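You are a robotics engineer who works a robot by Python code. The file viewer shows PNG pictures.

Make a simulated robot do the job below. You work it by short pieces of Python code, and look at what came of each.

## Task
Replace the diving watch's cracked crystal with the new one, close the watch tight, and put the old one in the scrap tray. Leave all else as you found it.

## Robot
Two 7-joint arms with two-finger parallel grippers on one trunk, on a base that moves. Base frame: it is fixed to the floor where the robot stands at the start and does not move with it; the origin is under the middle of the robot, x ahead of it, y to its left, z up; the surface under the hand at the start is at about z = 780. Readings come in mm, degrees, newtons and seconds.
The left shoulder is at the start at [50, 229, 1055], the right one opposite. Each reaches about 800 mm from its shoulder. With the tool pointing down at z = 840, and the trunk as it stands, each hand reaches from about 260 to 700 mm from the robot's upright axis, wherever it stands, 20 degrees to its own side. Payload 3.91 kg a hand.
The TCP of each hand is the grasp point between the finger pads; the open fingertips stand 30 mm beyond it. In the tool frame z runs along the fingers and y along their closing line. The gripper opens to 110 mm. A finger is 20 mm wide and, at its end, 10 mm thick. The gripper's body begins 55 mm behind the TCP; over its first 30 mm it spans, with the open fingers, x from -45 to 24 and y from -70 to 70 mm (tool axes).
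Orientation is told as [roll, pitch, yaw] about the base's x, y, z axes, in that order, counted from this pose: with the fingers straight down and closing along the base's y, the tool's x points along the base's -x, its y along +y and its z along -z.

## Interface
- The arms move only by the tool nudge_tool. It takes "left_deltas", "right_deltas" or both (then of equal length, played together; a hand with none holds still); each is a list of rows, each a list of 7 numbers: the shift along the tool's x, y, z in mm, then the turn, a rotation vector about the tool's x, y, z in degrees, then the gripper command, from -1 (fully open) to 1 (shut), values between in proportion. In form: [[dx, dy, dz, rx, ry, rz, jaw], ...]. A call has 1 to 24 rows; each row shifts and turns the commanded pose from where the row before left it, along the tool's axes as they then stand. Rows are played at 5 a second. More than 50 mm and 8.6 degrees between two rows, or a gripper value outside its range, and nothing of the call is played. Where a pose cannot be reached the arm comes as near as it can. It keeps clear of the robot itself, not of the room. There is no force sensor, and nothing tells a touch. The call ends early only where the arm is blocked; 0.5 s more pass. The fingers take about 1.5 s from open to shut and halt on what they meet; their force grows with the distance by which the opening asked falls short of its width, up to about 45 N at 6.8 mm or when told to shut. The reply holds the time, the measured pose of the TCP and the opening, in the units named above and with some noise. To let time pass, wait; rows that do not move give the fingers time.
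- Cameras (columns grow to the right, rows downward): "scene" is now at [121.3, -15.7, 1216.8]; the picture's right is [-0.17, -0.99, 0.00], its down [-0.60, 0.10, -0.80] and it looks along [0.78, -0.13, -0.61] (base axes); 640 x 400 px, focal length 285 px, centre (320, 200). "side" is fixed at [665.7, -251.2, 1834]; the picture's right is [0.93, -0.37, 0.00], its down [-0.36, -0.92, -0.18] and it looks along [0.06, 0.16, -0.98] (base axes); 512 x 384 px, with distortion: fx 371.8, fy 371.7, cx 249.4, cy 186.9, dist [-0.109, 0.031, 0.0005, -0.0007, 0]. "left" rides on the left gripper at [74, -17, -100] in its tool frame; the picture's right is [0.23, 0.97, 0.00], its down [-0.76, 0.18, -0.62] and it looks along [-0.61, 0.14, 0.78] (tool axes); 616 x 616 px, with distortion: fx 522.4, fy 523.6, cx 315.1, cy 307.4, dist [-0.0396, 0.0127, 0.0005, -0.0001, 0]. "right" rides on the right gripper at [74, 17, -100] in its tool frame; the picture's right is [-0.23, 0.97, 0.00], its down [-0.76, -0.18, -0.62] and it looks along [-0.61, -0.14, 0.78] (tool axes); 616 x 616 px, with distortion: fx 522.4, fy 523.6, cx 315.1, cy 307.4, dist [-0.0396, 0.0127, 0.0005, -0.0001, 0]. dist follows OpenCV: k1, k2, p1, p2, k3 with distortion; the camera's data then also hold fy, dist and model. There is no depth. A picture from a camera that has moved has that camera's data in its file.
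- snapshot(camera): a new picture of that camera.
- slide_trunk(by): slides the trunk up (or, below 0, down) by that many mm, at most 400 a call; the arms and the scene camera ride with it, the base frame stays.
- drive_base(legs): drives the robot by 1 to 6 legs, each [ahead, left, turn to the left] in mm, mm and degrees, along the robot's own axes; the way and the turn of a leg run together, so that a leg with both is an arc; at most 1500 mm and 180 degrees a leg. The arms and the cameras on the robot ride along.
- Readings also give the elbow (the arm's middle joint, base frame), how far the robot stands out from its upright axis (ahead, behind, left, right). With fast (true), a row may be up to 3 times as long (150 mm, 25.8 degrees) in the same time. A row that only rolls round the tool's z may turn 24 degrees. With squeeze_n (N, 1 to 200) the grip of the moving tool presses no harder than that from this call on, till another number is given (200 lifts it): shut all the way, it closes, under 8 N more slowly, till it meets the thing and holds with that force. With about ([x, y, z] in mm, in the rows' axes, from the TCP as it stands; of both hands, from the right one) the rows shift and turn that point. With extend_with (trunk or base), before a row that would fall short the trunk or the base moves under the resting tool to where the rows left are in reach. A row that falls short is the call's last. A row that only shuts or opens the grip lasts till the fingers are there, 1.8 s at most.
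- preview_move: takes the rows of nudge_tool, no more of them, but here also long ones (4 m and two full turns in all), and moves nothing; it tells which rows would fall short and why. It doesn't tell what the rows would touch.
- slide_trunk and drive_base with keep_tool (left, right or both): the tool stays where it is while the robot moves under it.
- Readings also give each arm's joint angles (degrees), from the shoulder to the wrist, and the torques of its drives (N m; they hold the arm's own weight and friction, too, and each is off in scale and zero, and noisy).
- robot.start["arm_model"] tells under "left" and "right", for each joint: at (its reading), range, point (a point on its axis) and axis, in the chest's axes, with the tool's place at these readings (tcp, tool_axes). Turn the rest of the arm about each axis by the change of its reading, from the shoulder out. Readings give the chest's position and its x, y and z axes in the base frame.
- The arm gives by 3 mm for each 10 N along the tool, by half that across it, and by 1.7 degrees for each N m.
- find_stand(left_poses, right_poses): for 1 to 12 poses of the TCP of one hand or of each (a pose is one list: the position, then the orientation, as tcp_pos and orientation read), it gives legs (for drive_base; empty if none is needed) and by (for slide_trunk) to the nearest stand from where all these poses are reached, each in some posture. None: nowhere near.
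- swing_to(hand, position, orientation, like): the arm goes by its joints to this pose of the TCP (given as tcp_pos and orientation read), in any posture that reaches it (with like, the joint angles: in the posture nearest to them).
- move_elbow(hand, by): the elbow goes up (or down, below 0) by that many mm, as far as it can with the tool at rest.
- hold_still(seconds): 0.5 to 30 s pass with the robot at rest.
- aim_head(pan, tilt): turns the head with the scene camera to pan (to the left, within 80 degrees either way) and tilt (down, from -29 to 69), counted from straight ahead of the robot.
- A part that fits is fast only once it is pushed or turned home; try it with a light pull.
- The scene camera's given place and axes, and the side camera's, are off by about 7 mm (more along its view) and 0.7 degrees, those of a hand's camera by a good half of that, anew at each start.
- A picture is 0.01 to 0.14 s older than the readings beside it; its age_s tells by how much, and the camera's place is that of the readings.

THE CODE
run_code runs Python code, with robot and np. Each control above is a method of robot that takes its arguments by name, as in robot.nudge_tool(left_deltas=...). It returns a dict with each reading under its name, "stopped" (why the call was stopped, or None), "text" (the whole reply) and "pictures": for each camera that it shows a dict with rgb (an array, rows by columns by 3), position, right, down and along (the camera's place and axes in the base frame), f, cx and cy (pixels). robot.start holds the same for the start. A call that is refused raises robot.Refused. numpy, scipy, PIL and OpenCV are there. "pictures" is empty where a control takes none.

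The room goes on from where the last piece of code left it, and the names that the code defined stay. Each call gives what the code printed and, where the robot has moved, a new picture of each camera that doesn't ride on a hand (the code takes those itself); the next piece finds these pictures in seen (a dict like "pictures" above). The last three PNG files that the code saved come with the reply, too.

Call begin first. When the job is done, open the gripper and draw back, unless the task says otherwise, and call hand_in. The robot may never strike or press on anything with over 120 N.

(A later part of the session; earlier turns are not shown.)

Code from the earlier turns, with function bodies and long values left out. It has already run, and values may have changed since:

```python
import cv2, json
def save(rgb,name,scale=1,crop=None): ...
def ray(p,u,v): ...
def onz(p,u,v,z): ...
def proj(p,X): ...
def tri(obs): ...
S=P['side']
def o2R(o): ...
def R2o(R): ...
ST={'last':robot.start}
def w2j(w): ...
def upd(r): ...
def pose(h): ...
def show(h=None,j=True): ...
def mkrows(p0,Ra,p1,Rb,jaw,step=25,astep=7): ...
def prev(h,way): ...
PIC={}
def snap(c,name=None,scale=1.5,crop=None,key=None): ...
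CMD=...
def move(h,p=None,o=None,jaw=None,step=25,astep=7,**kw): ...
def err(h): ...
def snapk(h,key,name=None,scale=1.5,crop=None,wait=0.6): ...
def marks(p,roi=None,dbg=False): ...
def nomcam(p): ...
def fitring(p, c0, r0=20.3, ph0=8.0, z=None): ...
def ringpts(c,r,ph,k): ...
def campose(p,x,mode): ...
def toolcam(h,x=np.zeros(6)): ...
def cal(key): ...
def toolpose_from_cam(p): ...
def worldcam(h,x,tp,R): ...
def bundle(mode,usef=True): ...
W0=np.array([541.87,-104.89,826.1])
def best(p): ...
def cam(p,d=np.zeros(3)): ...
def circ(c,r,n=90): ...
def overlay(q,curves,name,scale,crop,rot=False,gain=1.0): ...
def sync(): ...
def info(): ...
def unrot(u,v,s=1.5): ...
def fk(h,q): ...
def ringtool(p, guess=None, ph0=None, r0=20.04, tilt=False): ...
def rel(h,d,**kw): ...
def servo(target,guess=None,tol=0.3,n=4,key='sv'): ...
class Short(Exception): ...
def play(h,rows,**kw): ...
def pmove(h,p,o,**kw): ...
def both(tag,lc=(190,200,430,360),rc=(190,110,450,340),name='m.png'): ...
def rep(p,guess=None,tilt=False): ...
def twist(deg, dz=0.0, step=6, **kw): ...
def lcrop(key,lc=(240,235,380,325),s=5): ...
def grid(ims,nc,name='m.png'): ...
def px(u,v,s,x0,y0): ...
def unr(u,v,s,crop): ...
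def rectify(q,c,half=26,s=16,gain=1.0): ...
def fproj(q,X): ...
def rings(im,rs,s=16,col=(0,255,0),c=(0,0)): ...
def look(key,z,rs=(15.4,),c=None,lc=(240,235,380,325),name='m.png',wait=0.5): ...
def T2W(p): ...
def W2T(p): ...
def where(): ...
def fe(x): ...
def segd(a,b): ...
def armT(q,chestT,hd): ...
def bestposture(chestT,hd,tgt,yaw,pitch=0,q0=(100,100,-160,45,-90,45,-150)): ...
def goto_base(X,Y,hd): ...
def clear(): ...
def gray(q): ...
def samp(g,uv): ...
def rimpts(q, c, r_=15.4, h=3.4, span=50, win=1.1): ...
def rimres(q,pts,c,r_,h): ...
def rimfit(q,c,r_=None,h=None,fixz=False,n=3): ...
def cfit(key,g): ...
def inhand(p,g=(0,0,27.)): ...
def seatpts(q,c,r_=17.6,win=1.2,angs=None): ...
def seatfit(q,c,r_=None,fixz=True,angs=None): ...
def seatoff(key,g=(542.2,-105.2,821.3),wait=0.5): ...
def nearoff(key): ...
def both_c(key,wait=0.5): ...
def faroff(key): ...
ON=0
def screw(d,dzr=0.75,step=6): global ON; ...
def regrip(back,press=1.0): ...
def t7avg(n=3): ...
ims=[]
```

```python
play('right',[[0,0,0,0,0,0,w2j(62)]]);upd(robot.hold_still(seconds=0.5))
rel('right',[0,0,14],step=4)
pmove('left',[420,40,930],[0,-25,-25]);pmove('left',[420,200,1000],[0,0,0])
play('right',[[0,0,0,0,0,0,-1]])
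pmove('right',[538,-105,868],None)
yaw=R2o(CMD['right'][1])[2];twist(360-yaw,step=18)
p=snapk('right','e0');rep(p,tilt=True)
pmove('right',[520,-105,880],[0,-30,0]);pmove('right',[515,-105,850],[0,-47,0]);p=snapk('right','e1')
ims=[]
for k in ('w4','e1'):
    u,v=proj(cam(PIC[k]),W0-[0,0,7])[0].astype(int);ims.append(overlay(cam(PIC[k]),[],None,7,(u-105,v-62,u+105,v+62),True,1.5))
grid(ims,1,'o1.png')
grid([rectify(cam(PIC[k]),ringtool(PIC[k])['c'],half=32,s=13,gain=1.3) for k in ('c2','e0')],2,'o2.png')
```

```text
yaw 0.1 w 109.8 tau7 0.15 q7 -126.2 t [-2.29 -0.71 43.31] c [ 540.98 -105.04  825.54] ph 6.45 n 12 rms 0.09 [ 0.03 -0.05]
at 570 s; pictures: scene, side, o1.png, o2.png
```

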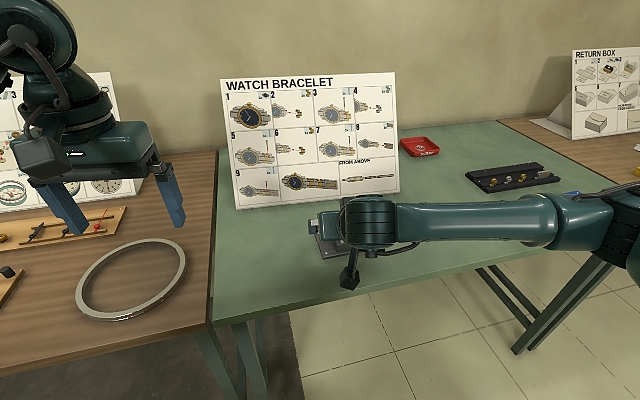

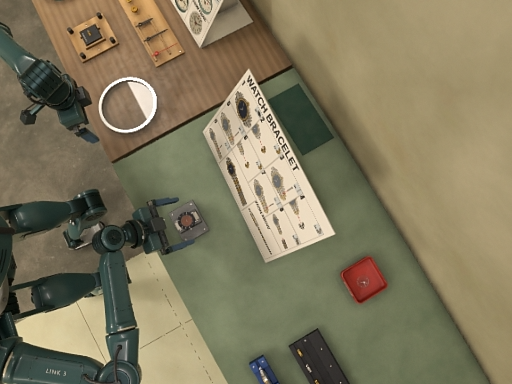

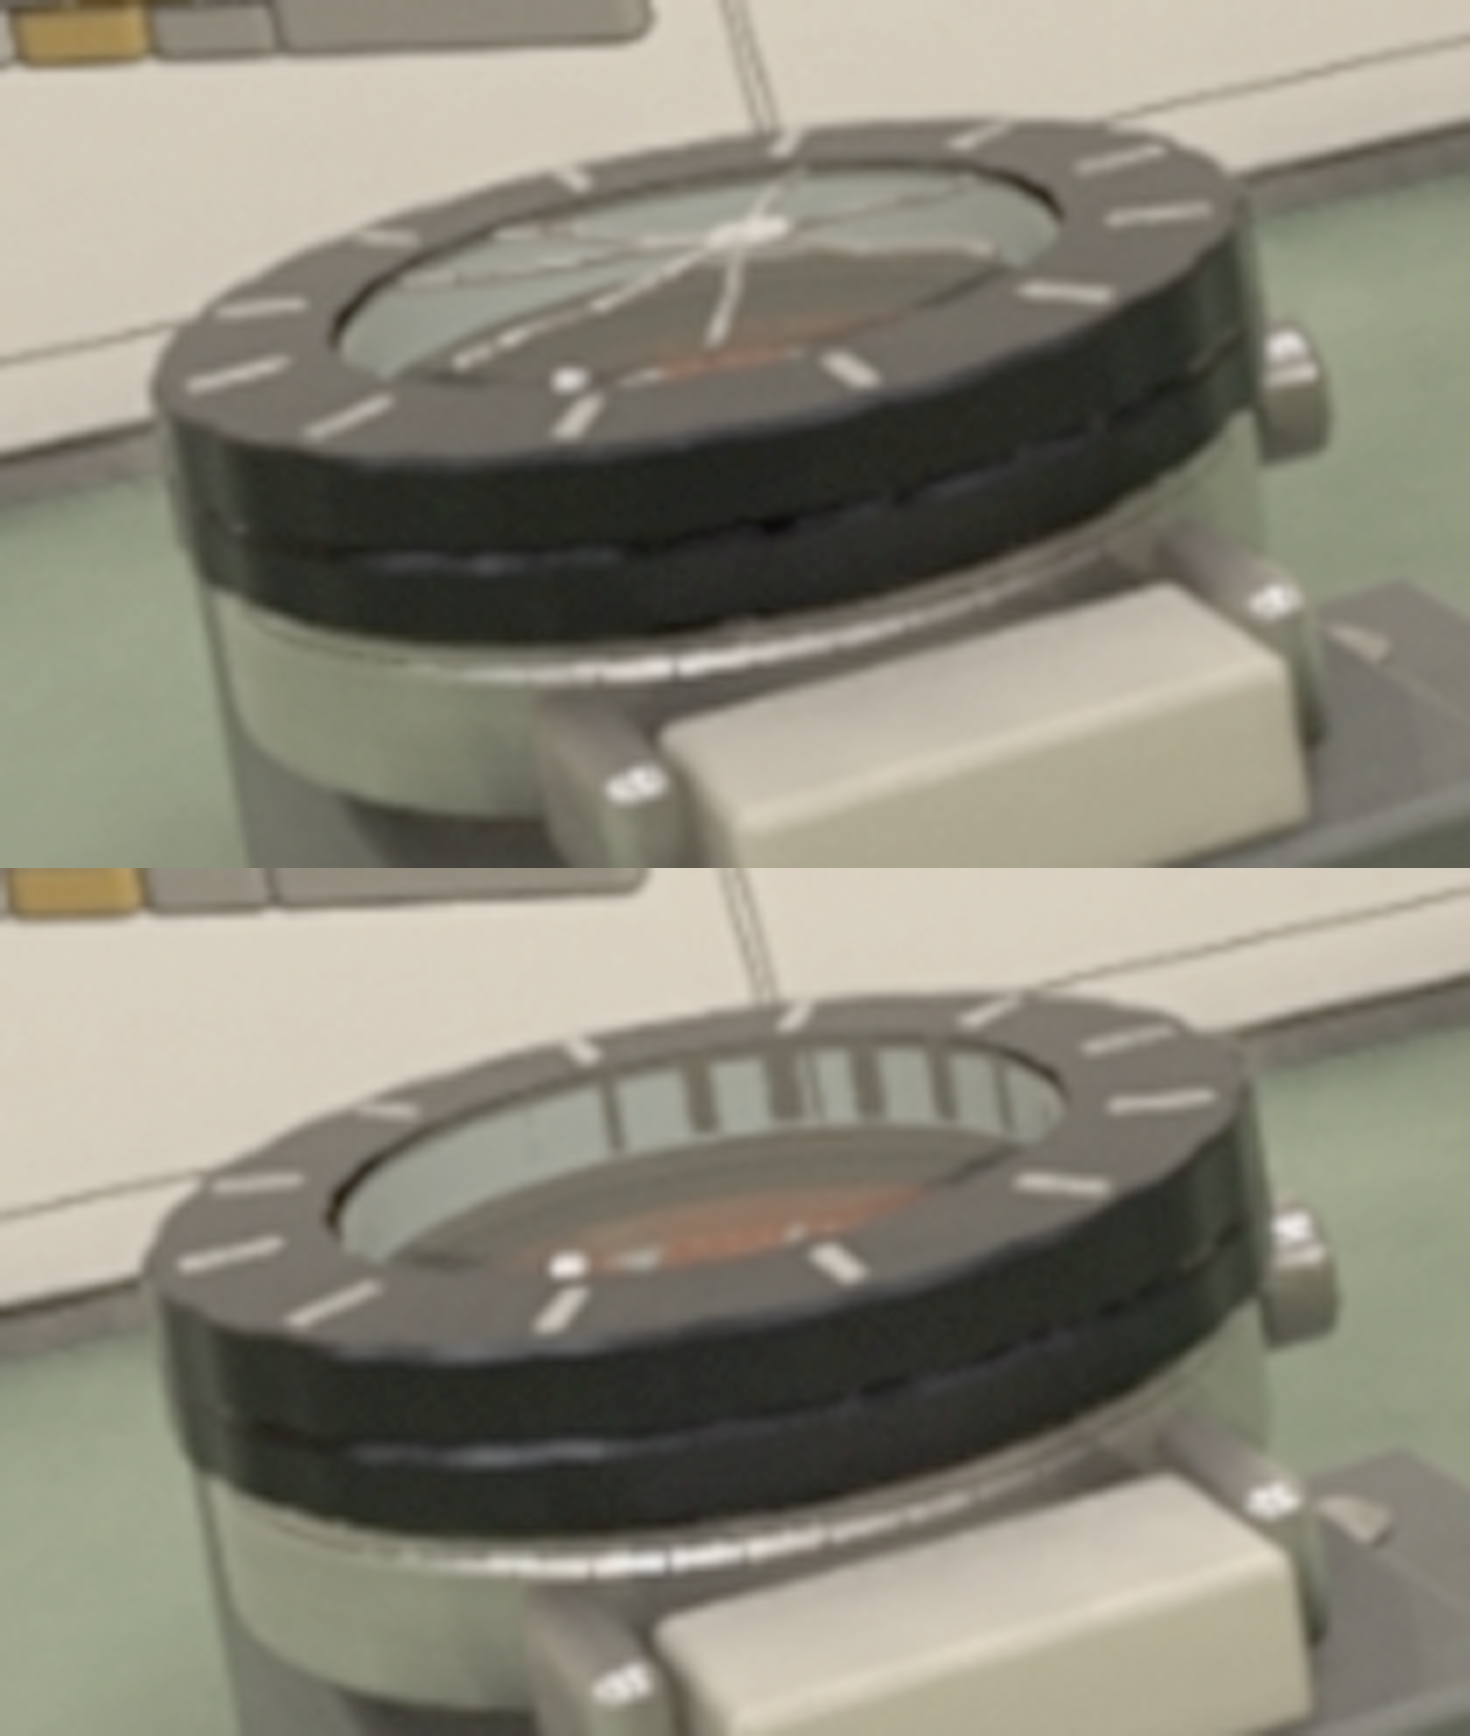

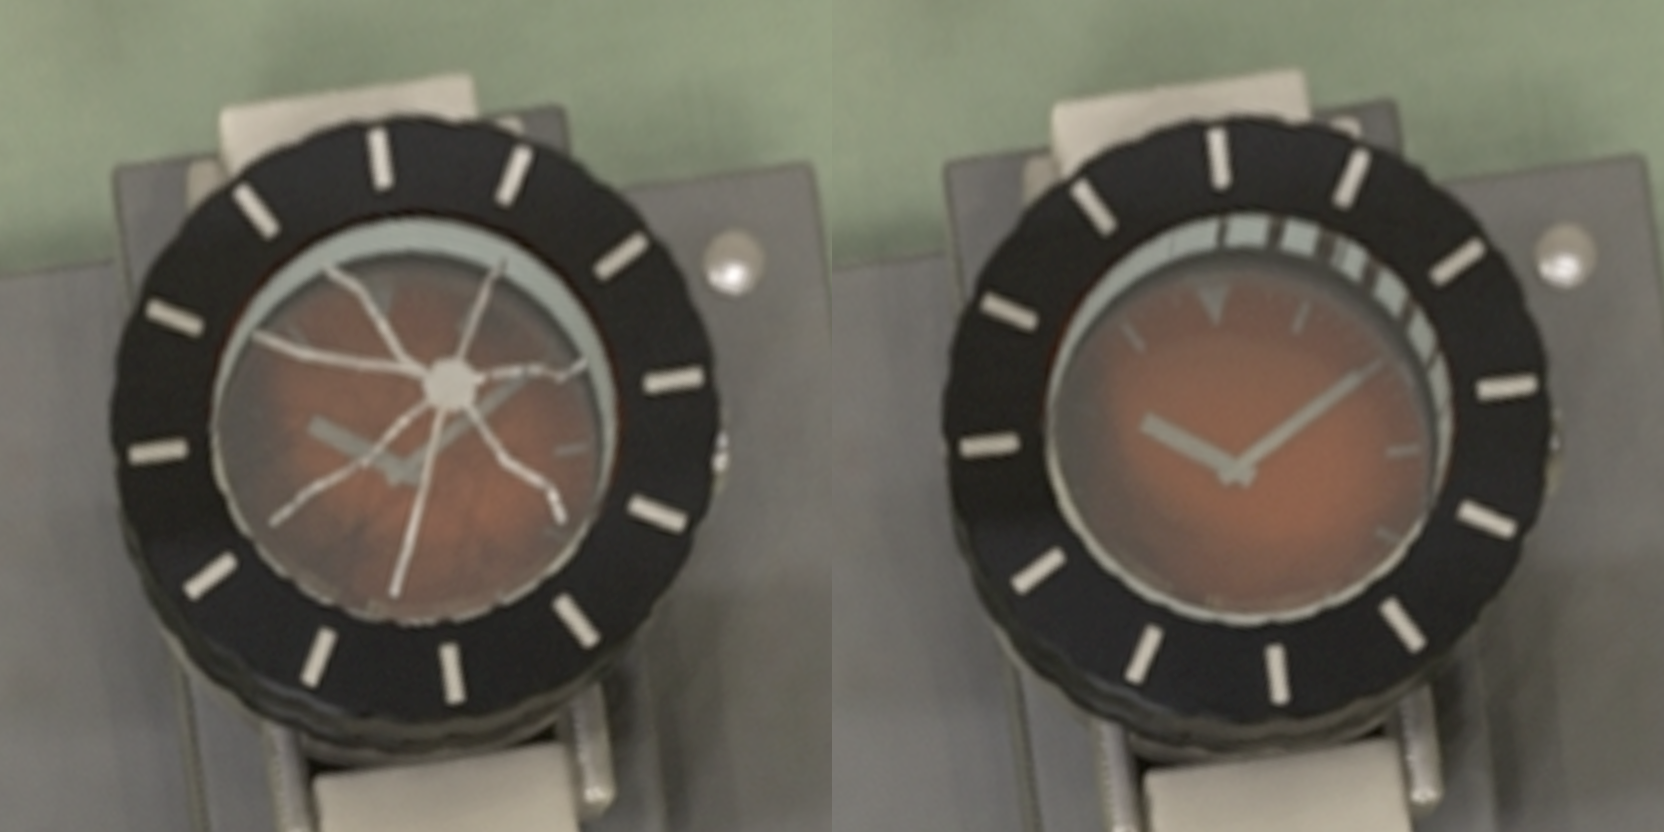

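```python
pmove('right',[505,-120,900],[0,-30,0]);pmove('right',[470,-250,1010],[0,0,0]);upd(robot.hold_still(seconds=2));show()
p=snap('side');a=S['rgb'];b=p['rgb']
d=np.abs(cv2.GaussianBlur(a,(3,3),0).astype(int)-cv2.GaussianBlur(b,(3,3),0).astype(int)).max(2)
im=np.hstack([a,b,np.dstack([np.clip(d*4,0,255).astype(np.uint8)]*3)]);save(im,'m.png',1.3)
save(b,'o1.png',10,(330,245,400,315))
```

```text
left t 574.5 [417.8, 200.7, 998.5] [0.0, 0.0, 0.1] w 110.0 stopped None
   q [101.9, 46.8, -81.1, 107.4, -76.6, 104.1, -118.2] tau [13.1, 0.18, 4.89, -0.79, -0.1, 0.17, 0.09] elb [261.2, 446.1, 1109.6]
right t 574.5 [471.8, -250.1, 1012.2] [0.2, 0.1, 0.0] w 109.8 stopped None
   q [101.0, 50.5, -79.6, 95.7, -80.6, 107.9, -131.6] tau [9.17, 0.11, 4.14, -1.39, -0.09, -0.18, 0.12] elb [266.1, -447.3, 1104.6]
at 574 s; pictures: scene, side, m.png, o1.png
```

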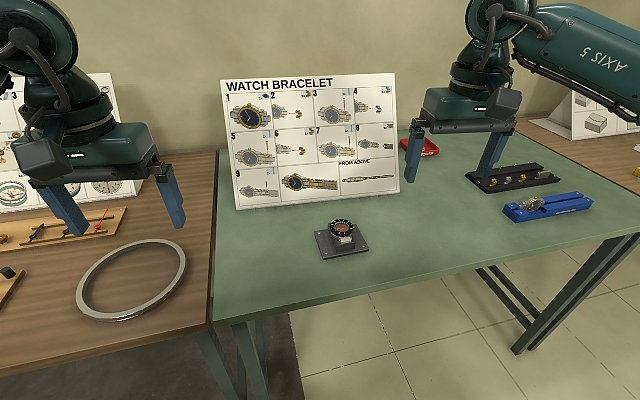

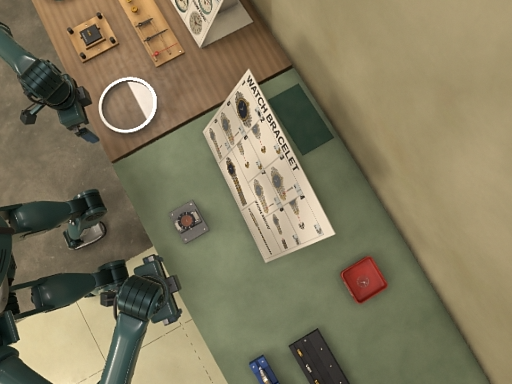

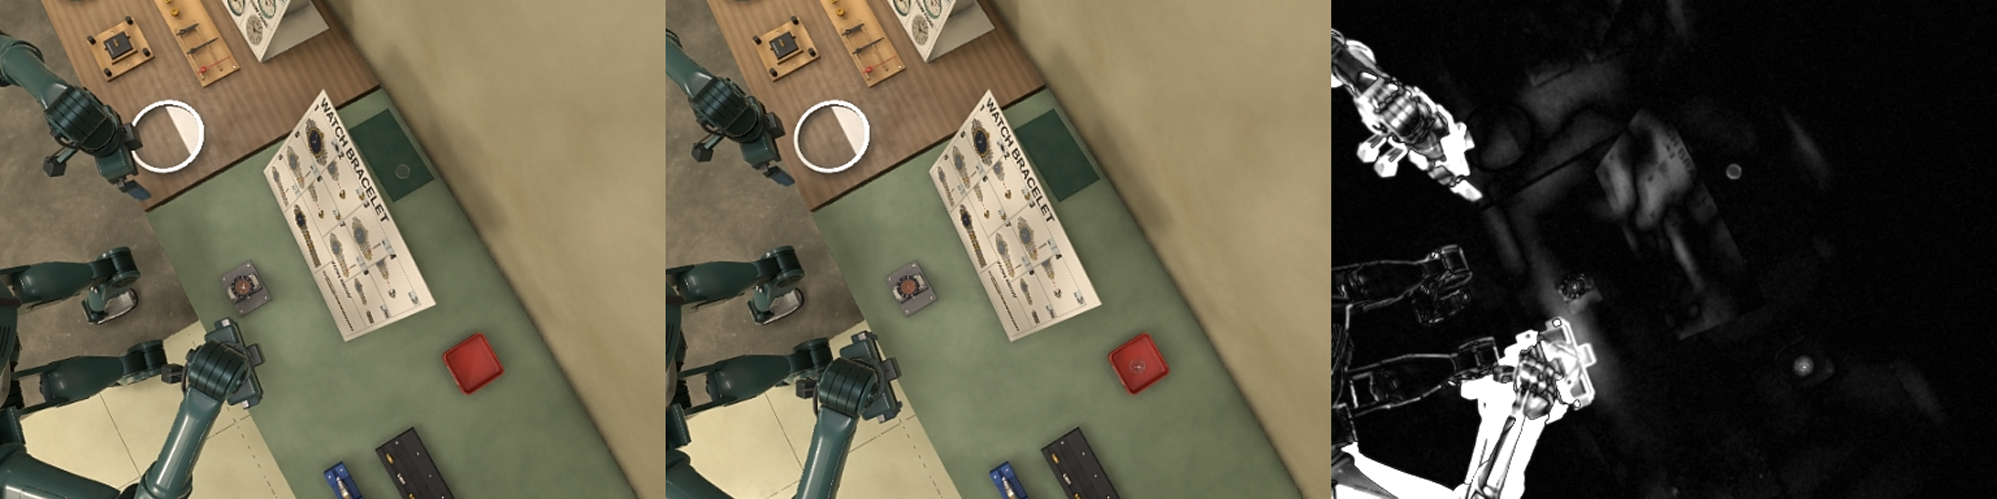

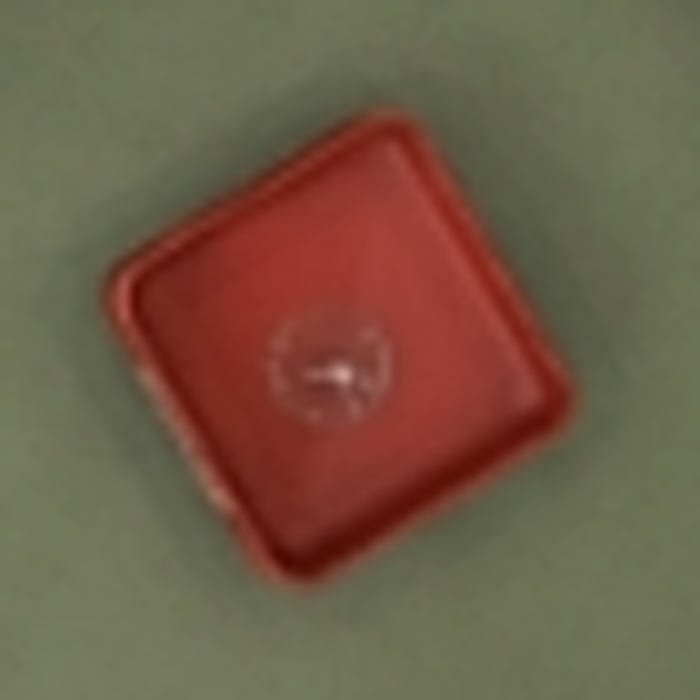

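Request:
hand_in()

```text
Handed in.
```

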